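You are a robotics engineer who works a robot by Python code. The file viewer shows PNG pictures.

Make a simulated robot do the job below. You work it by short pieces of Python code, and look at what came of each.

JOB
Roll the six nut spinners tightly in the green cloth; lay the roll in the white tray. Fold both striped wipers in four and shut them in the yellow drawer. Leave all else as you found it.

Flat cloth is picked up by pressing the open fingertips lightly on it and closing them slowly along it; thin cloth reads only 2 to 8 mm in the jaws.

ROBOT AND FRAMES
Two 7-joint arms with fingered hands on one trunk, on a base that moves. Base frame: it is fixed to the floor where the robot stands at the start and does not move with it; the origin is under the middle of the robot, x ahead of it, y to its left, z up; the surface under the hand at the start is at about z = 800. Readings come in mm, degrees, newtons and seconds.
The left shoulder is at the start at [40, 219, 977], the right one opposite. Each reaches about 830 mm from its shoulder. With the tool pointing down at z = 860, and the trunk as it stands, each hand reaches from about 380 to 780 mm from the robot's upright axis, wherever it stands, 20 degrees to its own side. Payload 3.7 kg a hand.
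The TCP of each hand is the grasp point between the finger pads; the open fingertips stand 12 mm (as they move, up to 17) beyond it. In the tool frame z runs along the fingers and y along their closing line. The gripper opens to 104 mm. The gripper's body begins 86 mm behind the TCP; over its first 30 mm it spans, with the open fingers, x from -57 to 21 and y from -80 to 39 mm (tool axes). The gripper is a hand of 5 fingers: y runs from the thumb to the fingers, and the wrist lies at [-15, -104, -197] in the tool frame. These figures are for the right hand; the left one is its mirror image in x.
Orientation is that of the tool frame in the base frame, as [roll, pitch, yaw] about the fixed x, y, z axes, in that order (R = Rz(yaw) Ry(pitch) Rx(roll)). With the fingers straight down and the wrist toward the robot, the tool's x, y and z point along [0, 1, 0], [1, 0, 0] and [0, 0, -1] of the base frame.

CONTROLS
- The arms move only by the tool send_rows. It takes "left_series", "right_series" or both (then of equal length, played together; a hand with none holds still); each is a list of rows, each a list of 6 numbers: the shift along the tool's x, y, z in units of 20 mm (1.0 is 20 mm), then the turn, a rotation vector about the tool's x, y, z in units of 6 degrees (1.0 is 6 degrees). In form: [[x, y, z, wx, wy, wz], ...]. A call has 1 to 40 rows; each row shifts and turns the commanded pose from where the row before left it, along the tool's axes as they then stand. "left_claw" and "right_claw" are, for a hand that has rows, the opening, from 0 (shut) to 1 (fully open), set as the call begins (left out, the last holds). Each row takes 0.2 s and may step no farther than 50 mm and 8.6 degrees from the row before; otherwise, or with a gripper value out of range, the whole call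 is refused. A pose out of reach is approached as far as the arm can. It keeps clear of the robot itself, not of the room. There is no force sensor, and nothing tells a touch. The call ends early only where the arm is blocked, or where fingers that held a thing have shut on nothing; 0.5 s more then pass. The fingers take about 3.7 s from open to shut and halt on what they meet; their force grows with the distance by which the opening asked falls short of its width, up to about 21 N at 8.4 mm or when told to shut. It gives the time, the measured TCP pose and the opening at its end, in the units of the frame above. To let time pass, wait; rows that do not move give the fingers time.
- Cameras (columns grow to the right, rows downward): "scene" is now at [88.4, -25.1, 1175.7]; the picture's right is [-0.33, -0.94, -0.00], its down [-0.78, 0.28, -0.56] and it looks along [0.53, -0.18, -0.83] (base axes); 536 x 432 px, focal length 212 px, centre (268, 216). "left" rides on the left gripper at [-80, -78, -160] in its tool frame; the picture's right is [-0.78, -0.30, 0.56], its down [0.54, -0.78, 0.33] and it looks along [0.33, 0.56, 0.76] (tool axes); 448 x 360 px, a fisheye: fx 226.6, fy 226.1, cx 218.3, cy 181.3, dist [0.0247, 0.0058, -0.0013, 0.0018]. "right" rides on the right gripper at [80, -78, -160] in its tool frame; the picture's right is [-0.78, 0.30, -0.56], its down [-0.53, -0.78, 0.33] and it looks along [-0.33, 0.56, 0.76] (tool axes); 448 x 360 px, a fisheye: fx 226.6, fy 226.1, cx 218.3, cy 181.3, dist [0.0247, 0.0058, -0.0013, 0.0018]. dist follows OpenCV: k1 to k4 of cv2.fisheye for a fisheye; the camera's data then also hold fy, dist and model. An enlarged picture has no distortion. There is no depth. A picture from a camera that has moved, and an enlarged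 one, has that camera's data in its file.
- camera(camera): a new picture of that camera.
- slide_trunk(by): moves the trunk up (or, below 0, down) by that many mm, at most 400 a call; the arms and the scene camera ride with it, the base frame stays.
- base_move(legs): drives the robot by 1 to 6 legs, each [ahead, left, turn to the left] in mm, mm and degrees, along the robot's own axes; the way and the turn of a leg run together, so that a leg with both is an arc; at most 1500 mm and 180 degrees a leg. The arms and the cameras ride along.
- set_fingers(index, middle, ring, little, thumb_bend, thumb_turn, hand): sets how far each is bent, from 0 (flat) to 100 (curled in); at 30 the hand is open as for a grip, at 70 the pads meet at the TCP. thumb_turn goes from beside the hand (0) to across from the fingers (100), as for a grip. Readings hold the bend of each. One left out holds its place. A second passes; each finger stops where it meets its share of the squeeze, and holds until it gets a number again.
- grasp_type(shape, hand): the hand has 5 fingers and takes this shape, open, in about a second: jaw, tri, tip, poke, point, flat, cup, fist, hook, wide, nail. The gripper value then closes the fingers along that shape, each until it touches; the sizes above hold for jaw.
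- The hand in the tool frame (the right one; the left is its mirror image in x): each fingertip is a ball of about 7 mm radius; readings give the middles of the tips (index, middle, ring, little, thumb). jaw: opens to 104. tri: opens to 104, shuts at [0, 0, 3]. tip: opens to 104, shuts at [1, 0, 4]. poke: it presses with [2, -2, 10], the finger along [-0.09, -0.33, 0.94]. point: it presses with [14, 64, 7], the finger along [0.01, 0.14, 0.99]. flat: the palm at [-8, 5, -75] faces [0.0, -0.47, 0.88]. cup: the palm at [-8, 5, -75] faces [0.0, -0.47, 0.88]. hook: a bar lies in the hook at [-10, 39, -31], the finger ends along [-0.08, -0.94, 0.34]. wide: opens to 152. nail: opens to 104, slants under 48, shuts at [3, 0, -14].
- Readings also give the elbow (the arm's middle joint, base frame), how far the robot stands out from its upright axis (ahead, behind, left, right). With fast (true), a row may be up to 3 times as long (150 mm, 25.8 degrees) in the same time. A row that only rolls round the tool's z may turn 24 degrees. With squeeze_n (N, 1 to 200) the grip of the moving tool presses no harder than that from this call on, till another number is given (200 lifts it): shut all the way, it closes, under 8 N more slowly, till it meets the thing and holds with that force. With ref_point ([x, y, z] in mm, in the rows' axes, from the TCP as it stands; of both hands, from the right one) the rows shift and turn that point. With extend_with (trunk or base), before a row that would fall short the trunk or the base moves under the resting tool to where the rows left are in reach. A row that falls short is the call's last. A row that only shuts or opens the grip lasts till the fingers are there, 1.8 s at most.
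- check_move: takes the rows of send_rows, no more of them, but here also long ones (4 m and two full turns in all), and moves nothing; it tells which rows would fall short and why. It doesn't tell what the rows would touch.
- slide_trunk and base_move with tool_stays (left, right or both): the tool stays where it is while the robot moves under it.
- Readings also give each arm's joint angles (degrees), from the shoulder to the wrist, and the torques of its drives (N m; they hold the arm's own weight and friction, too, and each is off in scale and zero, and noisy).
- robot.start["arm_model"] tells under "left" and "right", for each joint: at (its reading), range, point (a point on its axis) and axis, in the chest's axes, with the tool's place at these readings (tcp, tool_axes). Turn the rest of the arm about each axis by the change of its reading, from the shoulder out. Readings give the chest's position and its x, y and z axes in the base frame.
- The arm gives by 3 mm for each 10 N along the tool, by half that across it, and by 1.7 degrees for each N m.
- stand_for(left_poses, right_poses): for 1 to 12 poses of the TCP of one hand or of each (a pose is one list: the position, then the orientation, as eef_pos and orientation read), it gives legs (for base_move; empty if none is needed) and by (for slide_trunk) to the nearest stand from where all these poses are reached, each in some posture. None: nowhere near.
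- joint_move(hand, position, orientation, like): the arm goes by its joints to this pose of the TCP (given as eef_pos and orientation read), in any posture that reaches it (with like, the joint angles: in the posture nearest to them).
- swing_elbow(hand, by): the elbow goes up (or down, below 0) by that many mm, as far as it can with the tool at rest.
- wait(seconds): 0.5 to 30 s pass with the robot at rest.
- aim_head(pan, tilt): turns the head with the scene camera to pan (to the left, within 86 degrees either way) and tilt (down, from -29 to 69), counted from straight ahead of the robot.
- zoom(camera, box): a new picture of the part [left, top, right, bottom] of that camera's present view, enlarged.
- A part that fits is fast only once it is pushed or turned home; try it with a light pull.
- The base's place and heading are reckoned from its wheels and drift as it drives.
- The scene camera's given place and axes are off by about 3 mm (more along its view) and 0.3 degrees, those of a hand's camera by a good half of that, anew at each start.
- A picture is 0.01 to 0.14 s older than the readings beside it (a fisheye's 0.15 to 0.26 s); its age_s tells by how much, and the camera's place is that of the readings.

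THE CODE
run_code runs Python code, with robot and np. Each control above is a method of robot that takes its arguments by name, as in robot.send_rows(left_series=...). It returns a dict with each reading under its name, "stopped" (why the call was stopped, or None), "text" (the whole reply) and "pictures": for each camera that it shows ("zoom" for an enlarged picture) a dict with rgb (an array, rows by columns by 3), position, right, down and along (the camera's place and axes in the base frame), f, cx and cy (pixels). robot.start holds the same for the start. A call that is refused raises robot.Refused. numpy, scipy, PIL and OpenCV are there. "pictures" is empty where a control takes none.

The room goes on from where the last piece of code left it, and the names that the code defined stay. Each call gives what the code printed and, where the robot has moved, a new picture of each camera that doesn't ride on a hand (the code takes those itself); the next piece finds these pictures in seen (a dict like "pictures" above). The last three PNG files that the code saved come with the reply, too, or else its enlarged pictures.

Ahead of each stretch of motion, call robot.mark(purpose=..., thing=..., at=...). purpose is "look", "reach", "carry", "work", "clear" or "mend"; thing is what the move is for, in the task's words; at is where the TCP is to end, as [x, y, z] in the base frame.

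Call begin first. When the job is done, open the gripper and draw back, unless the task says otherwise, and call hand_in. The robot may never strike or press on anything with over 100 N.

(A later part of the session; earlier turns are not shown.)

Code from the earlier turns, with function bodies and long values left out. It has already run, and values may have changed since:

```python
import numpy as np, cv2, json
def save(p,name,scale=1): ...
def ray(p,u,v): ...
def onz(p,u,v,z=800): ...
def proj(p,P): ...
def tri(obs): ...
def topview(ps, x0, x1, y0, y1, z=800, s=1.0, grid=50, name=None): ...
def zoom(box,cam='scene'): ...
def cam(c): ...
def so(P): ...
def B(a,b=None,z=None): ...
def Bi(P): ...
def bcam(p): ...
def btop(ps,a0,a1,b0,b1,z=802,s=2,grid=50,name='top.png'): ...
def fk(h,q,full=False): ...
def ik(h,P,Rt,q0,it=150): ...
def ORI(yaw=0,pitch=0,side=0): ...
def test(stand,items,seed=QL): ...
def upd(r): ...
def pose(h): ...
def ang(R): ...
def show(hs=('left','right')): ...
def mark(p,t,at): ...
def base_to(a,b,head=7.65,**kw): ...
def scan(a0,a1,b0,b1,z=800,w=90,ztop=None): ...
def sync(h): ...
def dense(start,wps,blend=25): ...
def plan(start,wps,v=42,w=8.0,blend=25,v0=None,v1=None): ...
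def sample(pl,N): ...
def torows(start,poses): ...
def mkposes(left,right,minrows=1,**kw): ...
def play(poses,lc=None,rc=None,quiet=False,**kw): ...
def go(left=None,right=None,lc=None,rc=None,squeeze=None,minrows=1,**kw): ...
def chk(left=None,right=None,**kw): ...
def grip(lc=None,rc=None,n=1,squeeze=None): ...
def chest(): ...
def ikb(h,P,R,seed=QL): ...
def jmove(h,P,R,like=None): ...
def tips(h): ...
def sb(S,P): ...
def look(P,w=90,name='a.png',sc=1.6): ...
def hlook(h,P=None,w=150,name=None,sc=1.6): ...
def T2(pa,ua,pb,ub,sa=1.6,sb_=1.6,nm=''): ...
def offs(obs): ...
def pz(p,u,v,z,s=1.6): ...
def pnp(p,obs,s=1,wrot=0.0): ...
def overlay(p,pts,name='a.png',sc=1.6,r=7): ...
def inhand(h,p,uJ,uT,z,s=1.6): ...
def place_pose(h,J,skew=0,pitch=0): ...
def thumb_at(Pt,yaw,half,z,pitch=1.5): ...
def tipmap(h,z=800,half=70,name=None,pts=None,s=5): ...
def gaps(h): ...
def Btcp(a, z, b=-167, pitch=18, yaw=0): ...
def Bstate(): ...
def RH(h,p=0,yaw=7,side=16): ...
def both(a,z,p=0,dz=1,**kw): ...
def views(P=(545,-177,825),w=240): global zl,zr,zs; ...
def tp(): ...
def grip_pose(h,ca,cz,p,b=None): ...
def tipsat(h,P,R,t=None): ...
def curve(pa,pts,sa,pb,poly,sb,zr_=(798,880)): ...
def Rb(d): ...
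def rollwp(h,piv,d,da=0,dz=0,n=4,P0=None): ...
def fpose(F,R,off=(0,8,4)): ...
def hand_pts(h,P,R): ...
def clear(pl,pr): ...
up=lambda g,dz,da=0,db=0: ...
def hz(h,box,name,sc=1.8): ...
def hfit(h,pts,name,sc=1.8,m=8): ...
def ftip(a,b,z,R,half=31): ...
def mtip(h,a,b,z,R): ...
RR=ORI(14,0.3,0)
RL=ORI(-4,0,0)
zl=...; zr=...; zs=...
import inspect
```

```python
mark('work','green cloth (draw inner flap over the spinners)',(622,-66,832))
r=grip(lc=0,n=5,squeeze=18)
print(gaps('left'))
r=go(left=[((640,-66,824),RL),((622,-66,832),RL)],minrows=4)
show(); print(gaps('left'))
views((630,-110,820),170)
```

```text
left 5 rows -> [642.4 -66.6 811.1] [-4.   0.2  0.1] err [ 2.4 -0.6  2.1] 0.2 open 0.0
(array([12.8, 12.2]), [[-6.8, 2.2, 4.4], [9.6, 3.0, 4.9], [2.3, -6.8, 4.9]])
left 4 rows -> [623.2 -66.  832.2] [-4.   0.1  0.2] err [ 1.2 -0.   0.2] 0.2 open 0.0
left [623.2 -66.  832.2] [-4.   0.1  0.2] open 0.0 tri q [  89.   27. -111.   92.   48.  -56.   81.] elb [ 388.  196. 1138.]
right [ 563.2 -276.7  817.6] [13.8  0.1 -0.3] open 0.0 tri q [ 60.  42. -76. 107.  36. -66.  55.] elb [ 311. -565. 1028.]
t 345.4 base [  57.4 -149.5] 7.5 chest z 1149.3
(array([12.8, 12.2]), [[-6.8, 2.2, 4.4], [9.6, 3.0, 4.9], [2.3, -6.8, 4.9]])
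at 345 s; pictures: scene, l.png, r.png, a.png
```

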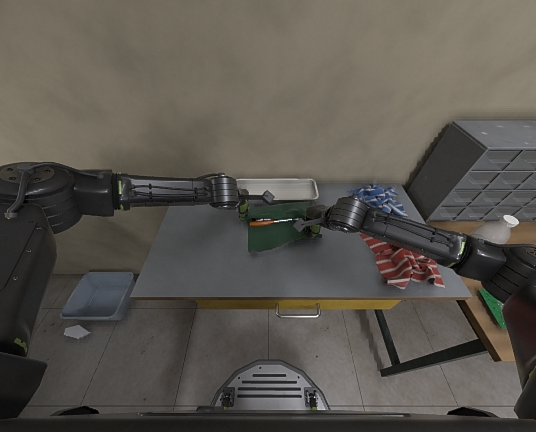

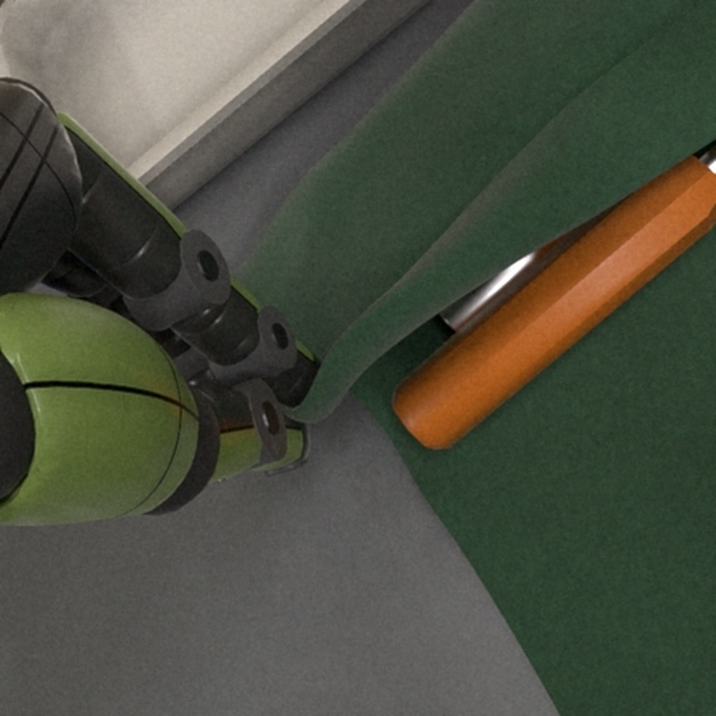

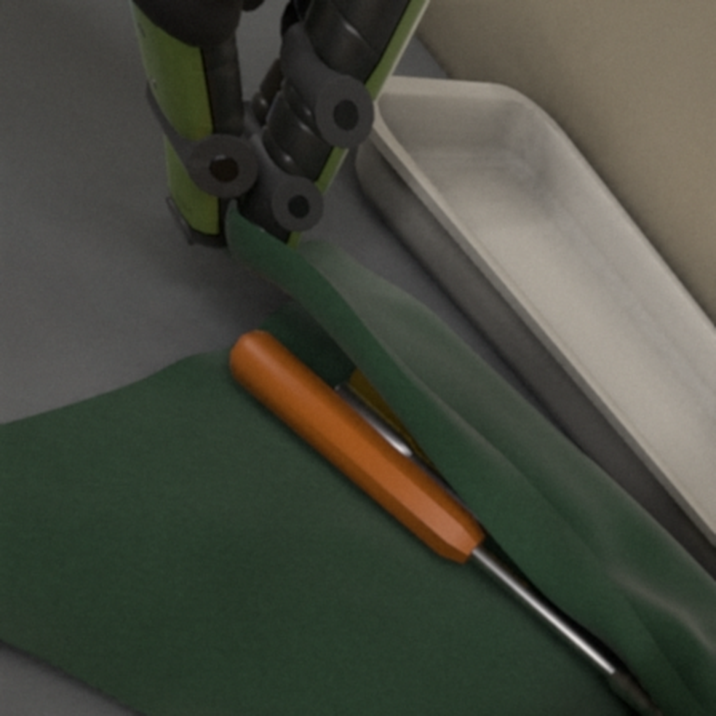

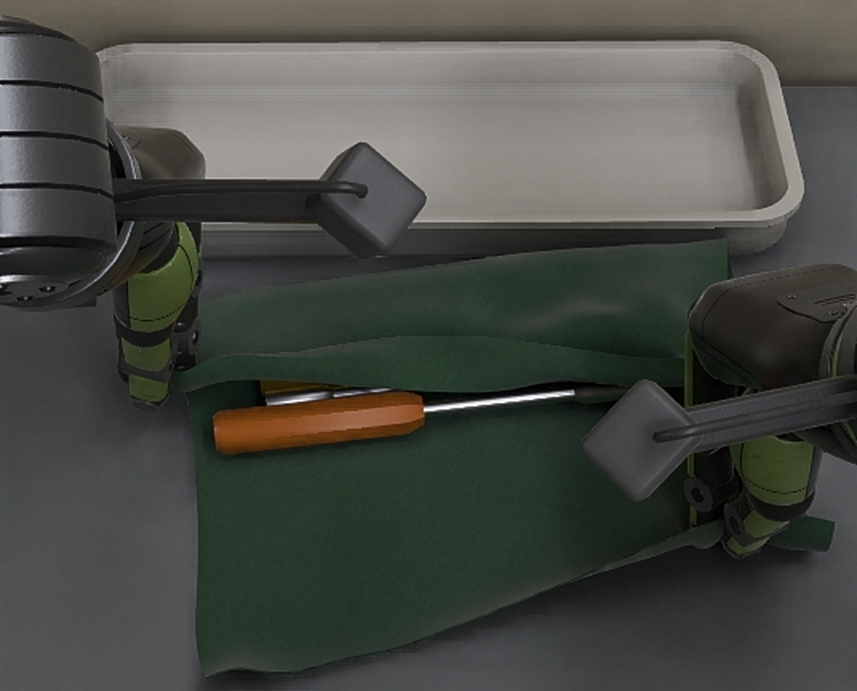

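```python
print('orange L',pz(zs,215,432,811),'orange R',pz(zs,423,410,811))
for u in [(205,300),(300,278),(400,263),(500,250),(600,243),(720,240)]:
    print('bight',pz(zs,*u,815))
for u in [(200,390),(300,382),(400,388),(500,392),(600,386)]:
    print('crease',pz(zs,*u,824))
for u in [(208,674),(300,660),(400,635),(500,603),(600,575),(715,545)]:
    print('near',pz(zs,*u,803))
for u in [(100,215),(400,222),(700,215)]:
    print('tray lip',pz(zs,*u,835))
```

```text
orange L [610.75294969 -87.75165085 811.        ] orange R [ 622.01228724 -169.37633419  811.        ]
bight [678.44052176 -80.03903286 815.        ]
bight [ 691.19355578 -119.10024033  815.        ]
bight [ 700.04872629 -161.12448522  815.        ]
bight [ 707.83237393 -203.74581949  815.        ]
bight [ 712.05876895 -246.63530699  815.        ]
bight [ 713.86528846 -298.08955287  815.        ]
crease [621.23565693 -82.13674281 824.        ]
crease [ 625.36649085 -121.01950547  824.        ]
crease [ 622.24017202 -160.1211543   824.        ]
crease [ 620.16140728 -199.04254205  824.        ]
crease [ 623.24652582 -238.24831248  824.        ]
near [505.58851092 -90.6879376  803.        ]
near [ 511.41317151 -123.29662142  803.        ]
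near [ 521.99639425 -159.23462944  803.        ]
near [ 535.88511325 -196.1075402   803.        ]
near [ 548.36078791 -233.8788615   803.        ]
near [ 562.07620039 -278.36624061  803.        ]
tray lip [708.40132387 -35.76600953 835.        ]
tray lip [ 704.1348683  -160.92210465  835.        ]
tray lip [ 708.29063314 -286.15073227  835.        ]
at 345 s; pictures: none, as the robot has not moved
```

```python
mark('work','green cloth (draw inner flap over the spinners)',(602,-68,832))
r=go(left=[((602,-68,832),RL)],minrows=4)
show(); print(gaps('left'))
views((630,-150,820),260)
```

```text
left 4 rows -> [603.4 -67.7 831.9] [-3.9  0.   0.2] err [ 1.4  0.3 -0.1] 0.2 open 0.0
left [603.4 -67.7 831.9] [-3.9  0.   0.2] open 0.0 tri q [  89.   28. -111.   97.   46.  -59.   84.] elb [ 384.  202. 1138.]
right [ 563.3 -276.7  817.6] [13.8  0.1 -0.3] open 0.0 tri q [ 60.  42. -76. 107.  36. -66.  55.] elb [ 311. -565. 1028.]
t 346.5 base [  57.4 -149.5] 7.5 chest z 1149.3
(array([12.8, 12.2]), [[-6.8, 2.2, 4.4], [9.6, 3.0, 4.9], [2.3, -6.8, 4.9]])
at 347 s; pictures: scene, l.png, r.png, a.png
```

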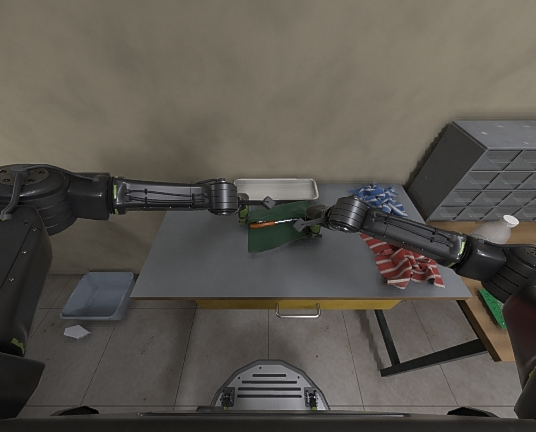

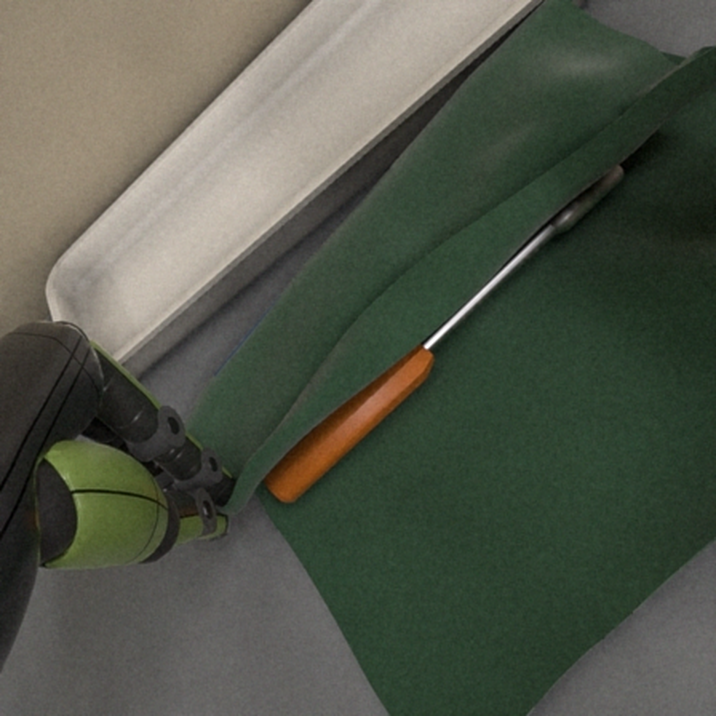

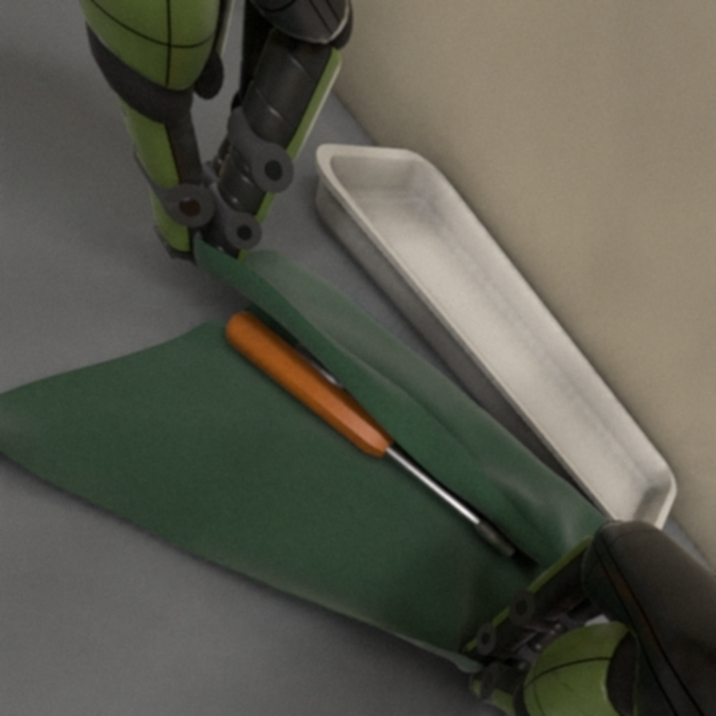

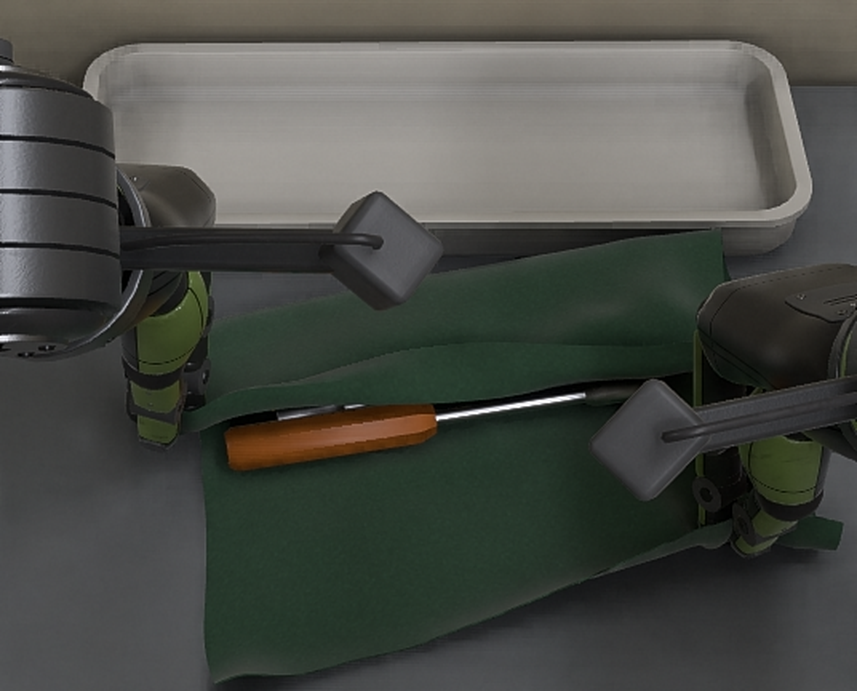

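```python
print('orange L',pz(zs,227,449,811),'orange R',pz(zs,436,422,811),'socket',pz(zs,610,395,806))
for u in [(215,320),(300,298),(450,268),(500,258),(600,242),(720,230)]:
    print('bight',pz(zs,*u,818))
for u in [(200,430),(300,408),(400,403),(500,398),(600,380)]:
    print('crease',pz(zs,*u,825))
for u in [(215,682),(300,663),(400,638),(500,606),(600,575),(715,545)]:
    print('near',pz(zs,*u,803))
views((640,-110,820),130)
```

```text
orange L [602.28777216 -89.64372583 811.        ] orange R [ 615.92234946 -171.0722301   811.        ] socket [ 634.23140864 -241.52496514  806.        ]
bight [664.35790781 -81.7535162  818.        ]
bight [ 676.78628868 -116.09084304  818.        ]
bight [ 694.18218045 -178.45462239  818.        ]
bight [ 700.10085424 -199.67290031  818.        ]
bight [ 709.69557491 -242.57691517  818.        ]
bight [ 716.98897876 -294.45899677  818.        ]
crease [600.25146154 -80.31873048 825.        ]
crease [ 611.25872112 -118.17839013  825.        ]
crease [ 613.78203726 -156.77457872  825.        ]
crease [ 616.31741811 -195.55530699  825.        ]
crease [ 625.58386066 -235.07063711  825.        ]
near [502.38769699 -90.40503955 803.        ]
near [ 510.25932657 -120.34239276  803.        ]
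near [ 520.81501237 -156.20124783  803.        ]
near [ 534.66709713 -192.9819876   803.        ]
near [ 548.46208203 -230.77360123  803.        ]
near [ 562.17710947 -275.21794854  803.        ]
at 347 s; pictures: l.png, r.png, a.png
```

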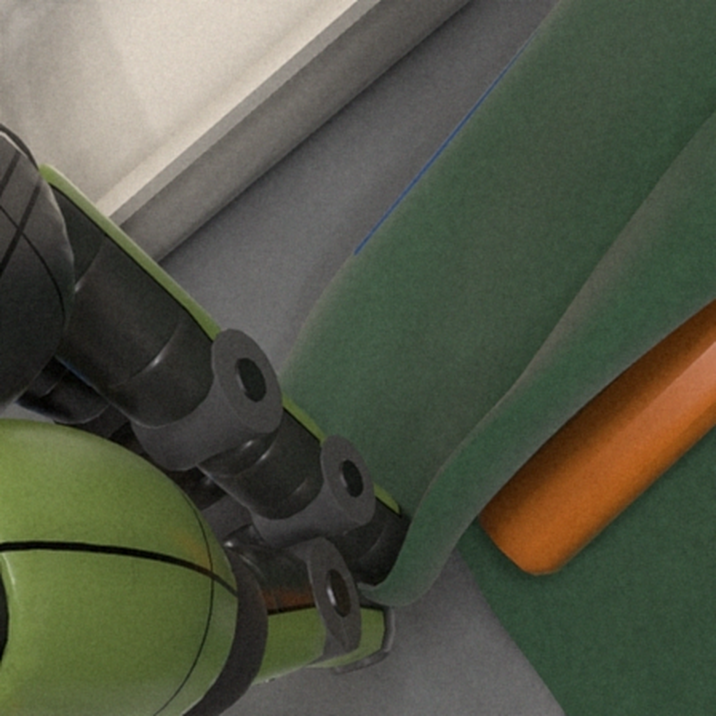

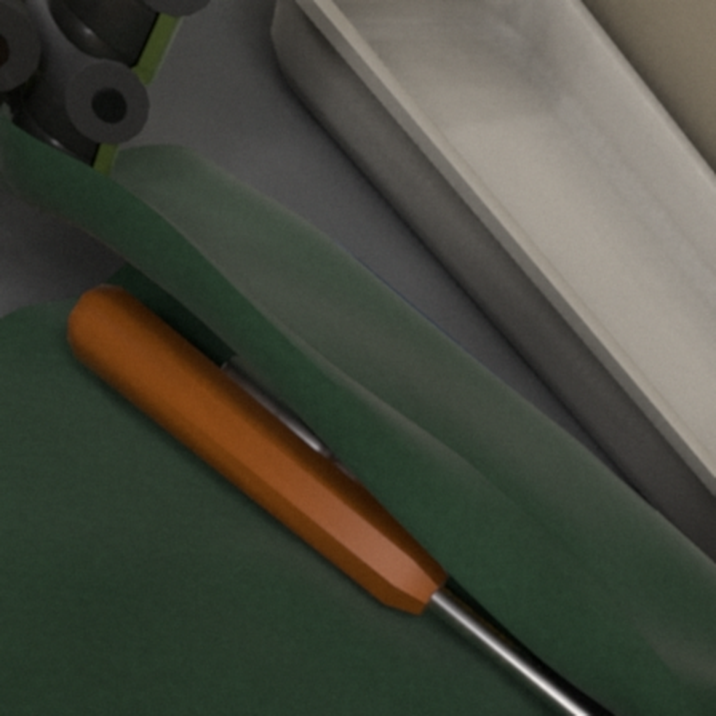

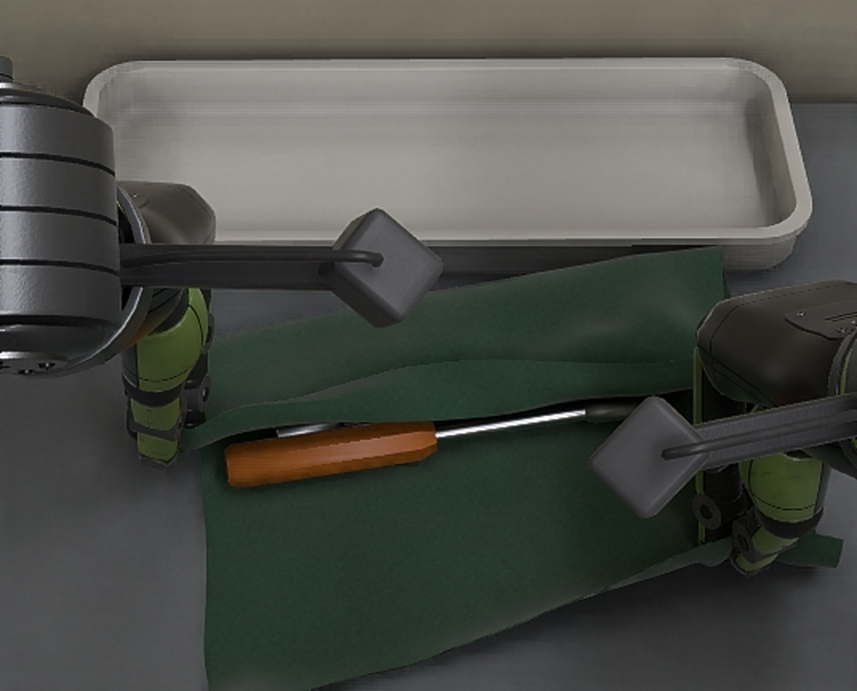

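```python
def sil(p,u1,u2,b0,s=1.6):
    # plane through camera and two pixels, cut with plane b=b0 -> line in (a,z): returns point, direction
    out=[]
    for z in (800,840):
        A=pz(p,*u1,z,s);Bq=pz(p,*u2,z,s)
        t=(b0-A[1])/(Bq[1]-A[1]); out.append((A+(Bq-A)*t)[[0,2]])
    d=out[1]-out[0]; d/=np.linalg.norm(d)
    return out[0],d
def circ(lines,r):
    M=[];y=[]
    for (p0,d,sgn) in lines:
        n=np.array([d[1],-d[0]])*sgn   # sgn=+1: body lies on the near (-a) side
        M.append(n); y.append(n@p0-r)
    M=np.array(M);y=np.array(y)
    c=np.linalg.lstsq(M,y,rcond=None)[0]
    return c.round(1),(M@c-y).round(1)
for b0 in (-110,-135):
    Ls=[sil(zl,(356,255),(530,40),b0),sil(zr,(330,243),(445,335),b0),sil(zs,(260,326),(335,305),b0)]
    for l in Ls: print(b0,l[0].round(1),l[1].round(2))
    print(circ([(l[0],l[1],1) for l in Ls],10.5))
    # orange near/far silhouettes
    Lo=[sil(zl,(560,570),(716,432),b0),sil(zr,(75,360),(390,608),b0),sil(zs,(232,488),(420,464),b0)]
    print('orange',circ([(l[0],l[1],-1) for l in Lo],9.5))
```

```text
-110 [682.3 800. ] [-0.67  0.75]
-110 [696.3 800. ] [-0.83  0.56]
-110 [692.3 800. ] [-0.7   0.71]
(array([661.3, 811.8]), array([ 2.7,  0.7, -3.3]))
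orange (array([598.5, 820.8]), array([-0. , -0.1,  0.1]))
-135 [689.5 800. ] [-0.67  0.75]
-135 [704.5 800. ] [-0.83  0.56]
-135 [702.1 800. ] [-0.7   0.71]
(array([669.4, 812. ]), array([ 3.5,  0.9, -4.3]))
orange (array([601.5, 822.6]), array([ 0. ,  0.1, -0.1]))
at 347 s; pictures: none, as the robot has not moved
```

```python
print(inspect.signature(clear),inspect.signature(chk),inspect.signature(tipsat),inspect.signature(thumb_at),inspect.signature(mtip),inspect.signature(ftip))
for side in (0,8,-8,16,-16):
  for yaw in (-7,0,6):
    R=ORI(yaw,11,side)
    print(side,yaw,[round(clear((np.array(P),R),(np.array([560,-276,815.5]),RR)),1) for P in [(627,-128,824),(665,-128,824)]], (R@np.array([0,0,1.])).round(2))
print(RH('left')@np.array([0,0,1.]), RH('left')@np.array([0,1,0.]))
```

```text
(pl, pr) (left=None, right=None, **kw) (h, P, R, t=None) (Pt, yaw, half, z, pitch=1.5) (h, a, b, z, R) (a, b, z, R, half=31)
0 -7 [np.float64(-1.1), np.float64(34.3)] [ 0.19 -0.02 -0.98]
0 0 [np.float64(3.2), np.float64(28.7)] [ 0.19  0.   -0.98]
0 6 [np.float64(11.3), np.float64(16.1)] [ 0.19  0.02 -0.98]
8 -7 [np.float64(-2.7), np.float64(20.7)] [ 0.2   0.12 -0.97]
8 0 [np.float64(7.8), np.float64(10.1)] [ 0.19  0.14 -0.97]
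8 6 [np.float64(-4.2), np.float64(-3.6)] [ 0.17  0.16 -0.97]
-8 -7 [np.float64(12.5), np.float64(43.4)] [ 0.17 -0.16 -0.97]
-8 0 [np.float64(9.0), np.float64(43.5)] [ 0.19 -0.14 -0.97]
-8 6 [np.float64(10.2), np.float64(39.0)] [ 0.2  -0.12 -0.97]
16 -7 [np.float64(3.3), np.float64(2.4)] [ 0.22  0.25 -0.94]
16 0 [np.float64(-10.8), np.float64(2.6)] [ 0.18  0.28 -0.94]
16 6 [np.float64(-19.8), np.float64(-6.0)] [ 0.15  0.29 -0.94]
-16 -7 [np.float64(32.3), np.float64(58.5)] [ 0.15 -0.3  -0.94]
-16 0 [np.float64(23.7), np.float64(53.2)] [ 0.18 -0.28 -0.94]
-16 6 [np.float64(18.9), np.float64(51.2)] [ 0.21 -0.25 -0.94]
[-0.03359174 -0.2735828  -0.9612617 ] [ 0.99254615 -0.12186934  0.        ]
at 347 s; pictures: none, as the robot has not moved
```

```python
mark('clear','green cloth (inner flap)',(596,-70,824))
r=go(left=[((601,-70,824),RL)],minrows=2)
r=go(left=[((594,-70,824),RL)],lc=16,minrows=5)
Rg=ORI(7,11,0)
def tcp_from_thumb(Pt,R,half): return np.array(Pt)-R@np.array([0,-half,3.])
Pg=tcp_from_thumb((585,-130,812),Rg,38.7)
print(Pg, Pg+Rg@np.array([0,38.7,4.]), clear((Pg,Rg),(np.array([560,-276,815.5]),RR)), clear((Pg+[0,0,22],Rg),(np.array([560,-276,815.5]),RR)))
mark('reach','green cloth parcel (left half)',Pg)
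r=go(left=[((594,-70,846),RL)],minrows=2)
r=go(left=[(Pg+[0,0,24],Rg)],lc=60,minrows=8)
show()
views((635,-130,820),200)
```

```text
left 2 rows -> [602.2 -69.6 823.9] [-4.   0.   0.1] err [ 1.2  0.4 -0.1] 0.1 open 0.0
left 5 rows -> [595.5 -69.9 823.1] [-4.   0.   0.1] err [ 1.5  0.1 -0.9] 0.1 open 17.9
[ 622.13764776 -125.44007023  822.32918967] [ 660.60100266 -120.71736408  825.78698906] 8.344188930568237 8.491179127453336
left 2 rows -> [594.6 -70.2 846.1] [-3.8  0.   0.2] err [ 0.6 -0.2  0.1] 0.2 open 17.6
left 8 rows -> [ 623.4 -125.2  846.1] [ 6.9 11.  -0.1] err [ 1.2  0.2 -0.2] 0.2 open 58.9
left [ 623.4 -125.2  846.1] [ 6.9 11.  -0.1] open 58.9 tri q [  87.   16. -110.   93.   35.  -73.  103.] elb [ 405.  137. 1126.]
right [ 563.2 -277.   817.7] [13.8  0.1 -0.2] open 0.0 tri q [ 60.  42. -76. 108.  37. -66.  55.] elb [ 310. -566. 1026.]
t 352.5 base [  57.4 -149.5] 7.5 chest z 1146.4
at 352 s; pictures: scene, l.png, r.png, a.png
```

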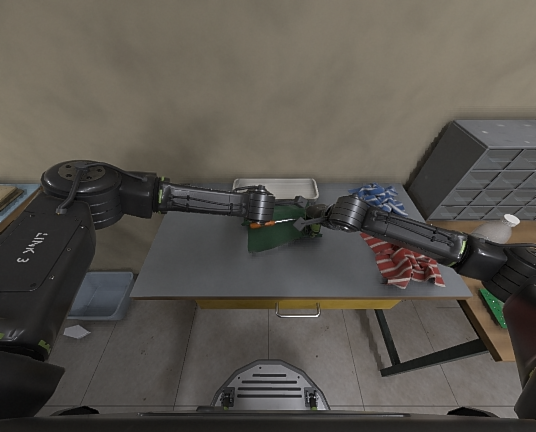

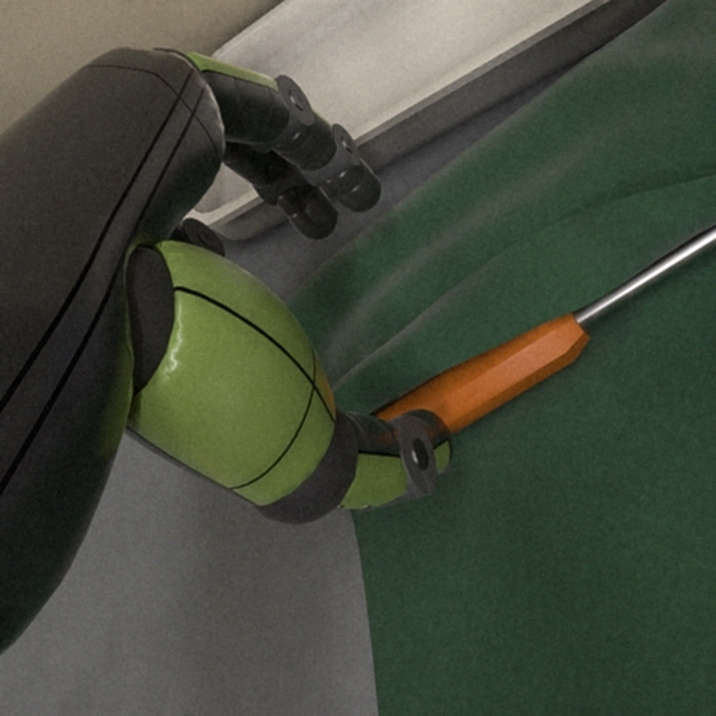

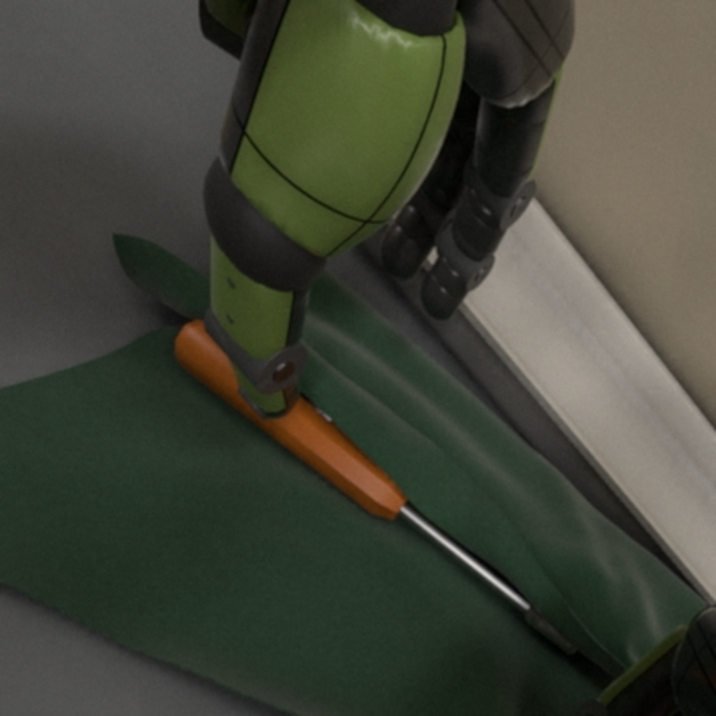

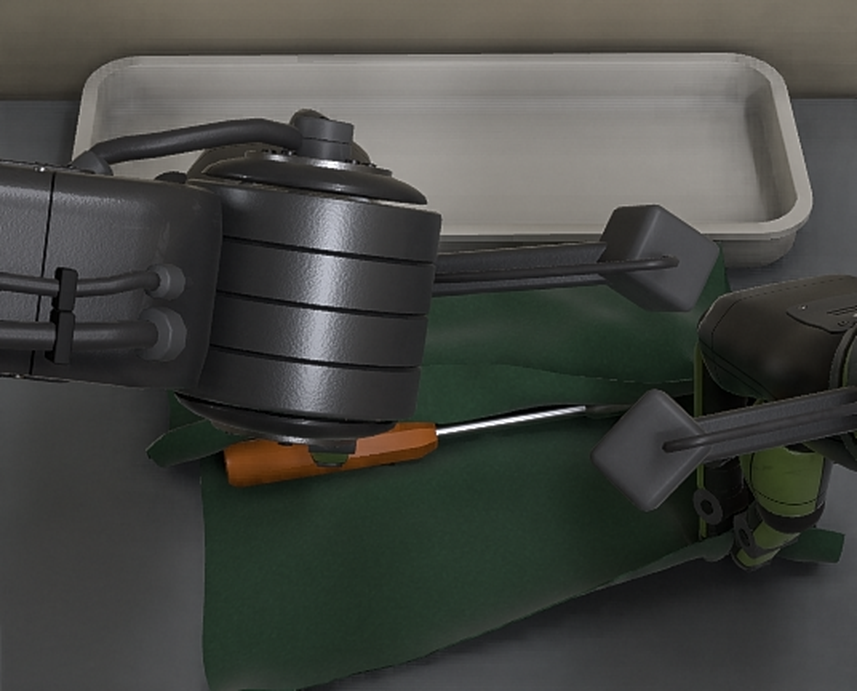

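```python
mark('work','green cloth parcel (square it up against the tray)',Pg+[20,4,0])
r=go(left=[(Pg,Rg)],minrows=3)
print(tips('left') if False else '', gaps('left'))
Rg2=ORI(3,11,0)
Pg2=Pg+[20,4,0]
print(clear((Pg2,Rg2),(np.array([562,-270,815.5]),RR)))
r=go(left=[(Pg2,Rg2)],right=[((562,-270,815.5),RR)],minrows=5)
show()
views((645,-150,820),240)
```

```text
left 3 rows -> [ 623.2 -124.7  821.6] [ 6.8 11.   0. ] err [ 1.1  0.8 -0.7] 0.2 open 58.9
 (array([75.3, 75.4]), [[-8.4, 36.7, 3.9], [9.4, 36.5, 3.7], [-0.5, -38.2, 3.1]])
20.121940792908674
left 5 rows -> [ 643.3 -120.8  821.6] [ 3.1 11.   0.1] err [ 1.2  0.6 -0.7] 0.2 open 59.7
right 5 rows -> [ 564.5 -270.6  817.5] [13.8  0.1 -0.2] err [ 2.5 -0.6  2. ] 0.4 open 0.0
left [ 643.3 -120.8  821.6] [ 3.1 11.   0.1] open 59.7 tri q [  86.   16. -112.   87.   34.  -65.  100.] elb [ 404.  138. 1114.]
right [ 564.5 -270.6  817.5] [13.8  0.1 -0.2] open 0.0 tri q [ 60.  41. -76. 107.  37. -67.  56.] elb [ 315. -561. 1024.]
t 354.9 base [  57.3 -149.5] 7.5 chest z 1144.5
at 355 s; pictures: scene, l.png, r.png, a.png
```

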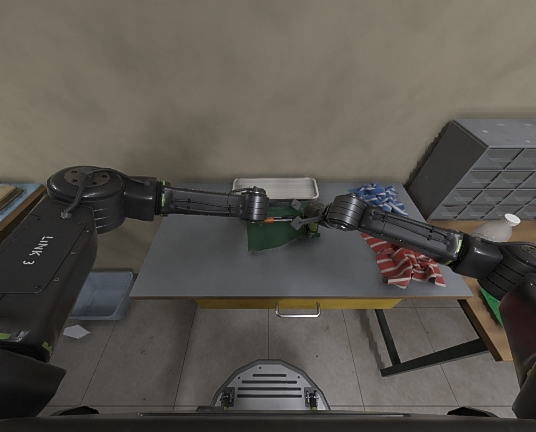

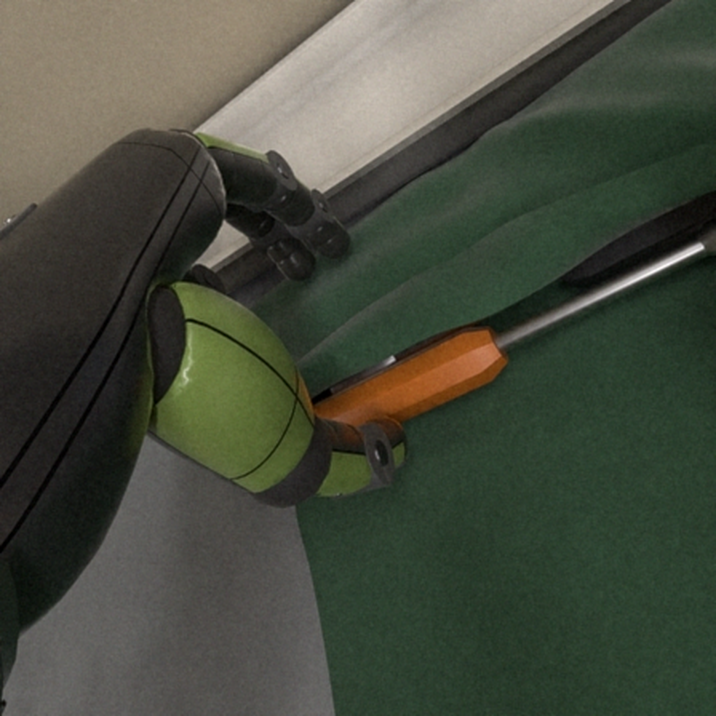

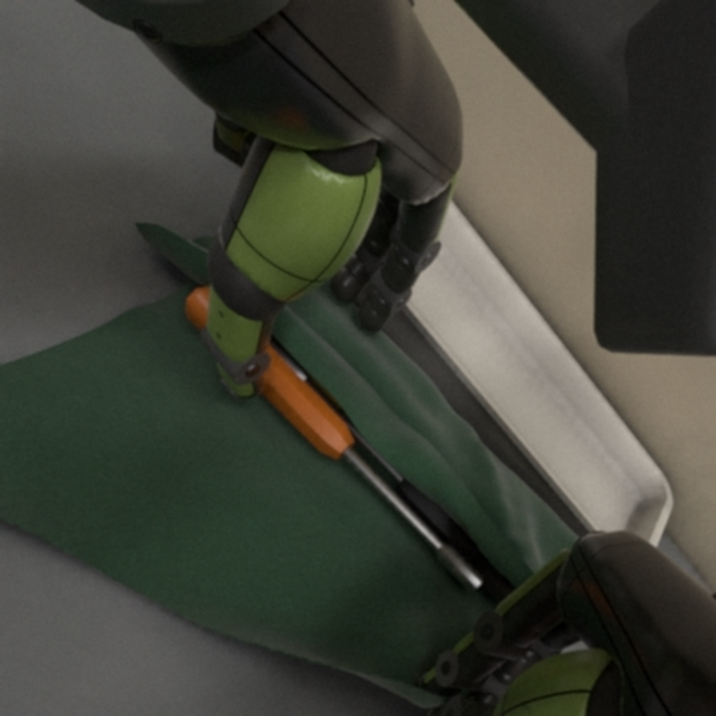

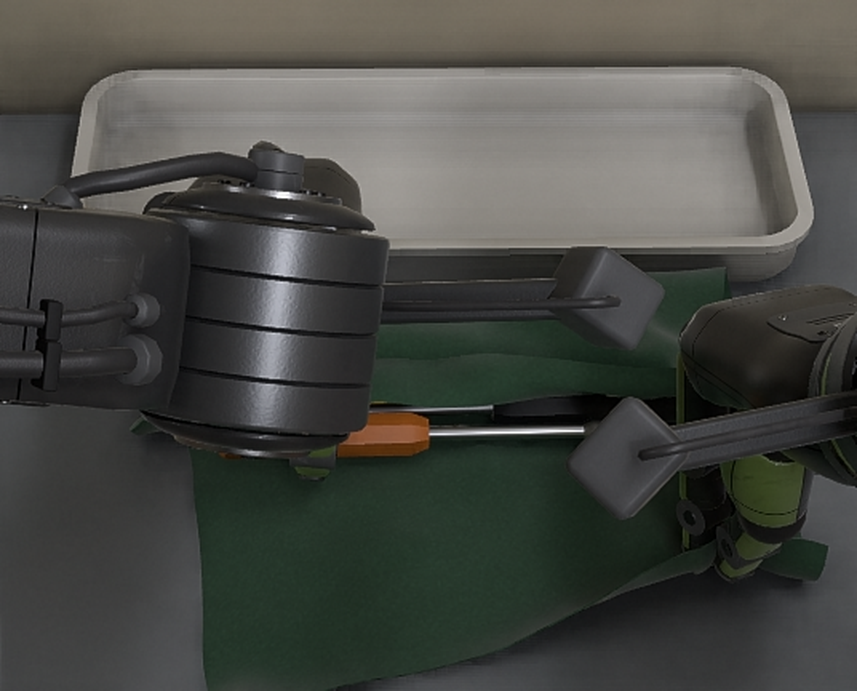

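```python
print('orange R',pz(zs,428,434,811),'socket',pz(zs,585,432,806),'black shaft',pz(zs,490,410,808))
for u in [(400,283),(500,278),(650,270),(722,268)]:
    print('bight',pz(zs,*u,818))
for u in [(400,402),(500,400),(600,394),(670,396)]:
    print('crease',pz(zs,*u,815))
for u in [(300,688),(400,672),(500,648),(600,603),(715,565)]:
    print('near',pz(zs,*u,803))
for u in [(400,255),(500,253),(700,250)]:
    print('lip',pz(zs,*u,833))
for u in [(350,235),(450,165),(560,100),(670,15)]:
    print('bight L',pz(zl,*u,818))
print(tips('left'))
views((690,-130,820),120)
```

```text
orange R [ 623.48923278 -168.31319307  811.        ] socket [ 628.79283819 -231.02157549  806.        ] black shaft [ 638.73198327 -193.51864525  808.        ]
bight [ 701.01376442 -157.86502751  818.        ]
bight [ 703.97439817 -199.97291727  818.        ]
bight [ 708.74621487 -263.57095347  818.        ]
bight [ 709.93447723 -294.14326189  818.        ]
crease [ 636.82117566 -157.35371271  815.        ]
crease [ 637.8604944  -197.14198723  815.        ]
crease [ 641.04192157 -237.17949375  815.        ]
crease [ 639.95270223 -264.98700295  815.        ]
near [ 511.14685372 -120.78203205  803.        ]
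near [ 517.86554814 -156.46132266  803.        ]
near [ 528.12804415 -192.79154549  803.        ]
near [ 547.97798508 -230.65704998  803.        ]
near [ 565.36525655 -275.32661357  803.        ]
lip [ 702.28056388 -157.74722971  833.        ]
lip [ 703.44532127 -199.20515623  833.        ]
lip [ 705.18113387 -282.30021629  833.        ]
bight L [ 686.58258541 -132.6398228   818.        ]
bight L [ 690.17977886 -180.17593402  818.        ]
bight L [ 688.56950234 -222.99566801  818.        ]
bight L [ 694.95896125 -263.449188    818.        ]
[[ 680.51866948 -127.1902368   824.75967852]
 [ 679.30643998 -109.43031869  824.94890876]
 [ 625.0479174   -96.97819779  873.7654778 ]
 [ 621.39806652  -86.37469401  880.62582007]
 [ 606.51806319 -123.32718586  811.26719518]]
at 355 s; pictures: l.png, r.png, a.png
```

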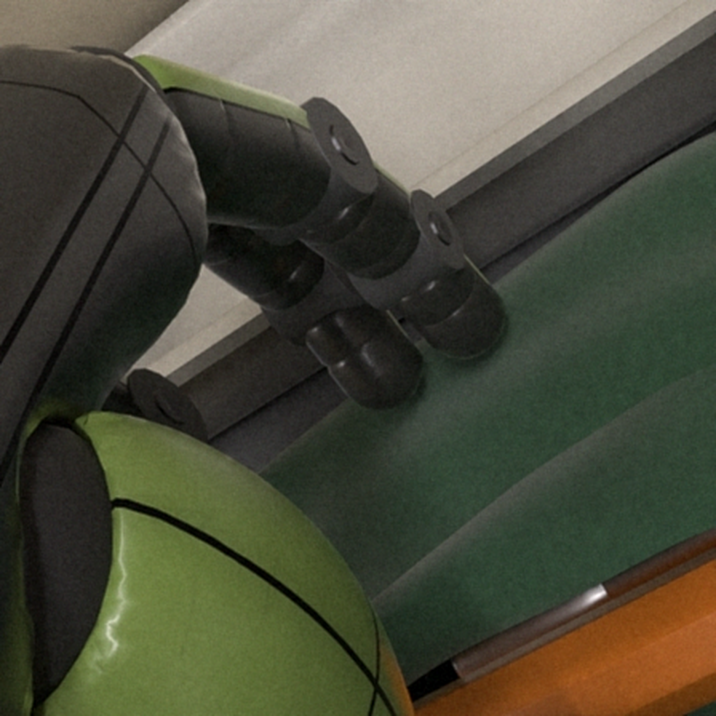

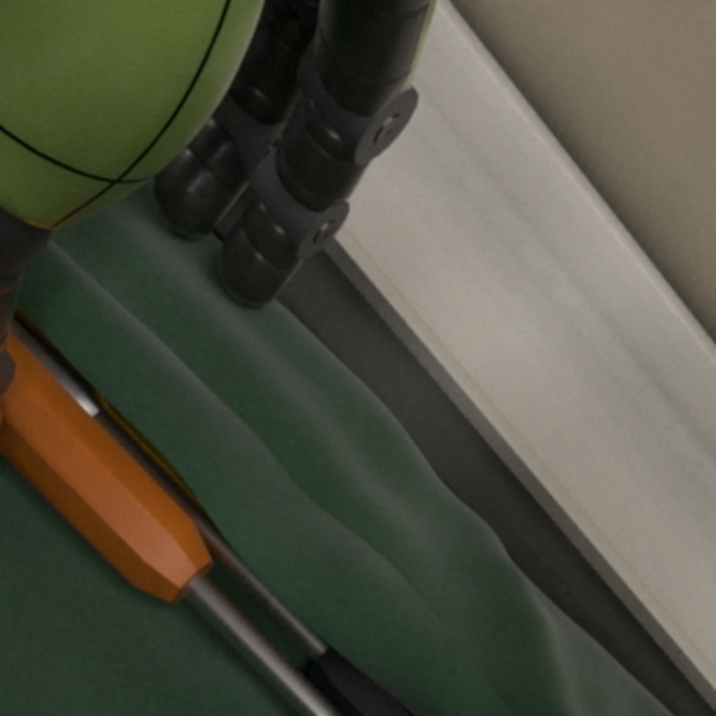

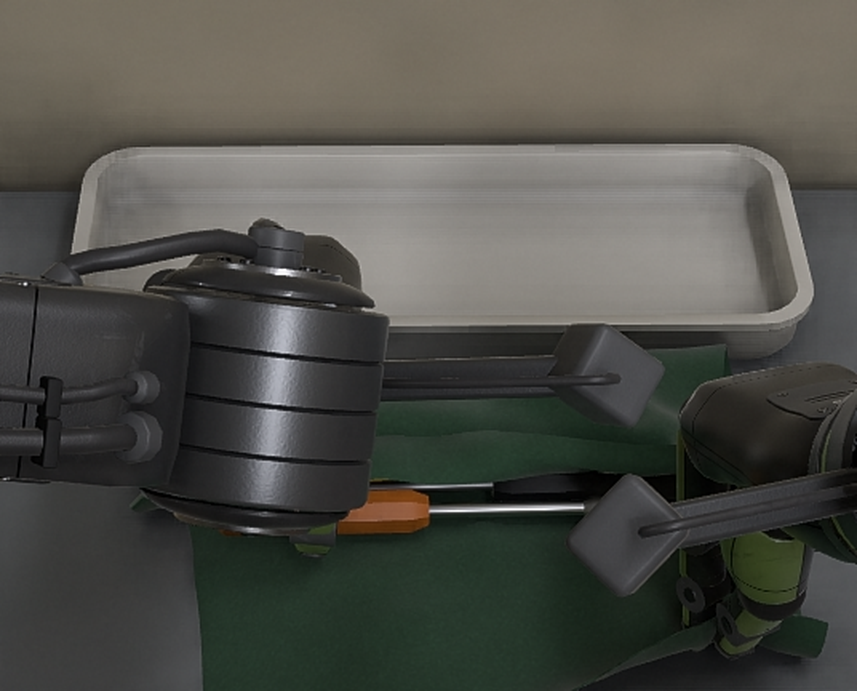

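```python
for u in [(215,440),(325,372),(505,278),(700,135)]:
    print('foot',pz(zl,*u,801))
for u in [(200,385),(460,208),(716,30)]:
    print('lip low',pz(zl,*u,832))
for u in [(265,470),(335,405),(510,275),(690,145)]:
    print('bight',pz(zl,*u,816))
print('joint',pz(zl,450,230,836))
```

```text
foot [713.64805929 -48.21048102 801.        ]
foot [713.17368081 -79.85882436 801.        ]
foot [ 708.44678621 -125.22962389  801.        ]
foot [ 712.9682384  -170.04731309  801.        ]
lip low [695.37036217 -75.04293775 832.        ]
lip low [ 696.43953312 -135.67833954  832.        ]
lip low [ 698.04532682 -185.53803069  832.        ]
bight [683.761115 -75.368643 816.      ]
bight [688.55764916 -93.11428167 816.        ]
bight [ 693.03405524 -133.83796884  816.        ]
bight [ 696.43238798 -171.30334186  816.        ]
joint [ 688.57478863 -135.22072045  836.        ]
at 355 s; pictures: none, as the robot has not moved
```

```python
R3=ORI(2,15,0); half=23.5
P3=tcp_from_thumb((605,-124,813),R3,half)
print(P3,P3+R3@np.array([0,half,4.]))
Pm=tcp_from_thumb((604,-124,814),ORI(2,15,0),36)
print(Pm,Pm+R3@np.array([0,36,4.]))
r=chk(left=[(Pm,R3),(P3+[0,0,4],R3),(P3+[18,0,0],R3)]); print('every row' in r['text'], clear((P3,R3),(np.array([562,-270,815.5]),RR)))
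```

```text
[ 626.90944501 -123.23490532  821.98002504] [ 650.62951967 -122.40658206  824.19856929]
[ 637.97616263 -122.81352626  826.2152631 ] [ 673.76295493 -121.56382393  831.66904542]
2 rows: every row is in reach
left fingertips at the last pose, as now bent (base frame): [[694.0, -37.0, 828.0], [692.0, -20.0, 828.0], [632.0, -14.0, 873.0], [627.0, -4.0, 880.0], [621.0, -42.0, 809.0]]
True -3.347560620626055
at 355 s; pictures: scene
```

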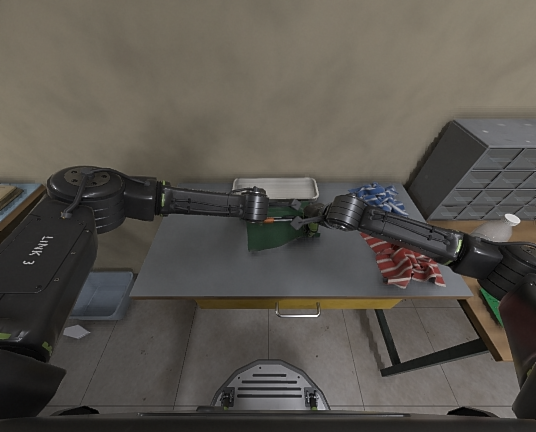

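```python
R3=ORI(2,15,-6)
Pm=tcp_from_thumb((604,-124,817),R3,38)
P3u=tcp_from_thumb((603,-124,823),R3,half)
P3=tcp_from_thumb((604,-124,814),R3,half)
print([round(clear((P,R3),(np.array([562,-270,815.5]),RR)),1) for P in (Pm,P3u,P3,P3+[18,0,0])])
mark('work','green cloth parcel (square it up against the tray)',P3+[19,2,0])
r=go(left=[(Pm,R3)],minrows=2)
r=go(left=[(P3u,R3)],lc=30,minrows=6)
r=go(left=[(P3,R3)],minrows=2)
print(tips('left')[[0,1,4]].round(1))
r=go(left=[(P3+[19,2,0],R3)],minrows=5)
show();print(tips('left')[[0,1,4]].round(1))
views((660,-160,820),220)
```

```text
[np.float64(7.5), np.float64(-6.5), np.float64(-4.5), np.float64(11.9)]
left 2 rows -> [ 640.8 -121.8  829. ] [ 1.8 15.  -6.1] err [ 0.9  0.6 -0.7] 0.2 open 59.3
left 6 rows -> [ 626.  -121.2  831.6] [ 1.9 14.9 -6. ] err [ 1.1  1.7 -0.4] 0.1 open 29.6
left 2 rows -> [ 627.4 -122.1  823.3] [ 1.9 15.  -6. ] err [1.5 0.8 0.3] 0.1 open 30.0
[[ 649.9 -131.   825.8]
 [ 649.2 -112.3  825.3]
 [ 606.2 -123.4  814.6]]
left 5 rows -> [ 645.8 -119.6  822.9] [ 1.9 14.9 -6. ] err [ 0.9  1.3 -0.1] 0.1 open 30.4
left [ 645.8 -119.6  822.9] [ 1.9 14.9 -6. ] open 30.4 tri q [  83.   20. -111.   91.   24.  -60.  105.] elb [ 396.  163. 1104.]
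right [ 564.3 -270.6  817.9] [13.8  0.1 -0.3] open 0.0 tri q [ 60.  41. -76. 107.  37. -67.  56.] elb [ 314. -561. 1025.]
t 359.9 base [  57.3 -149.5] 7.5 chest z 1146.4
[[ 668.3 -128.5  825.4]
 [ 669.1 -110.7  824.1]
 [ 623.7 -120.4  813.9]]
at 360 s; pictures: scene, l.png, r.png, a.png
```

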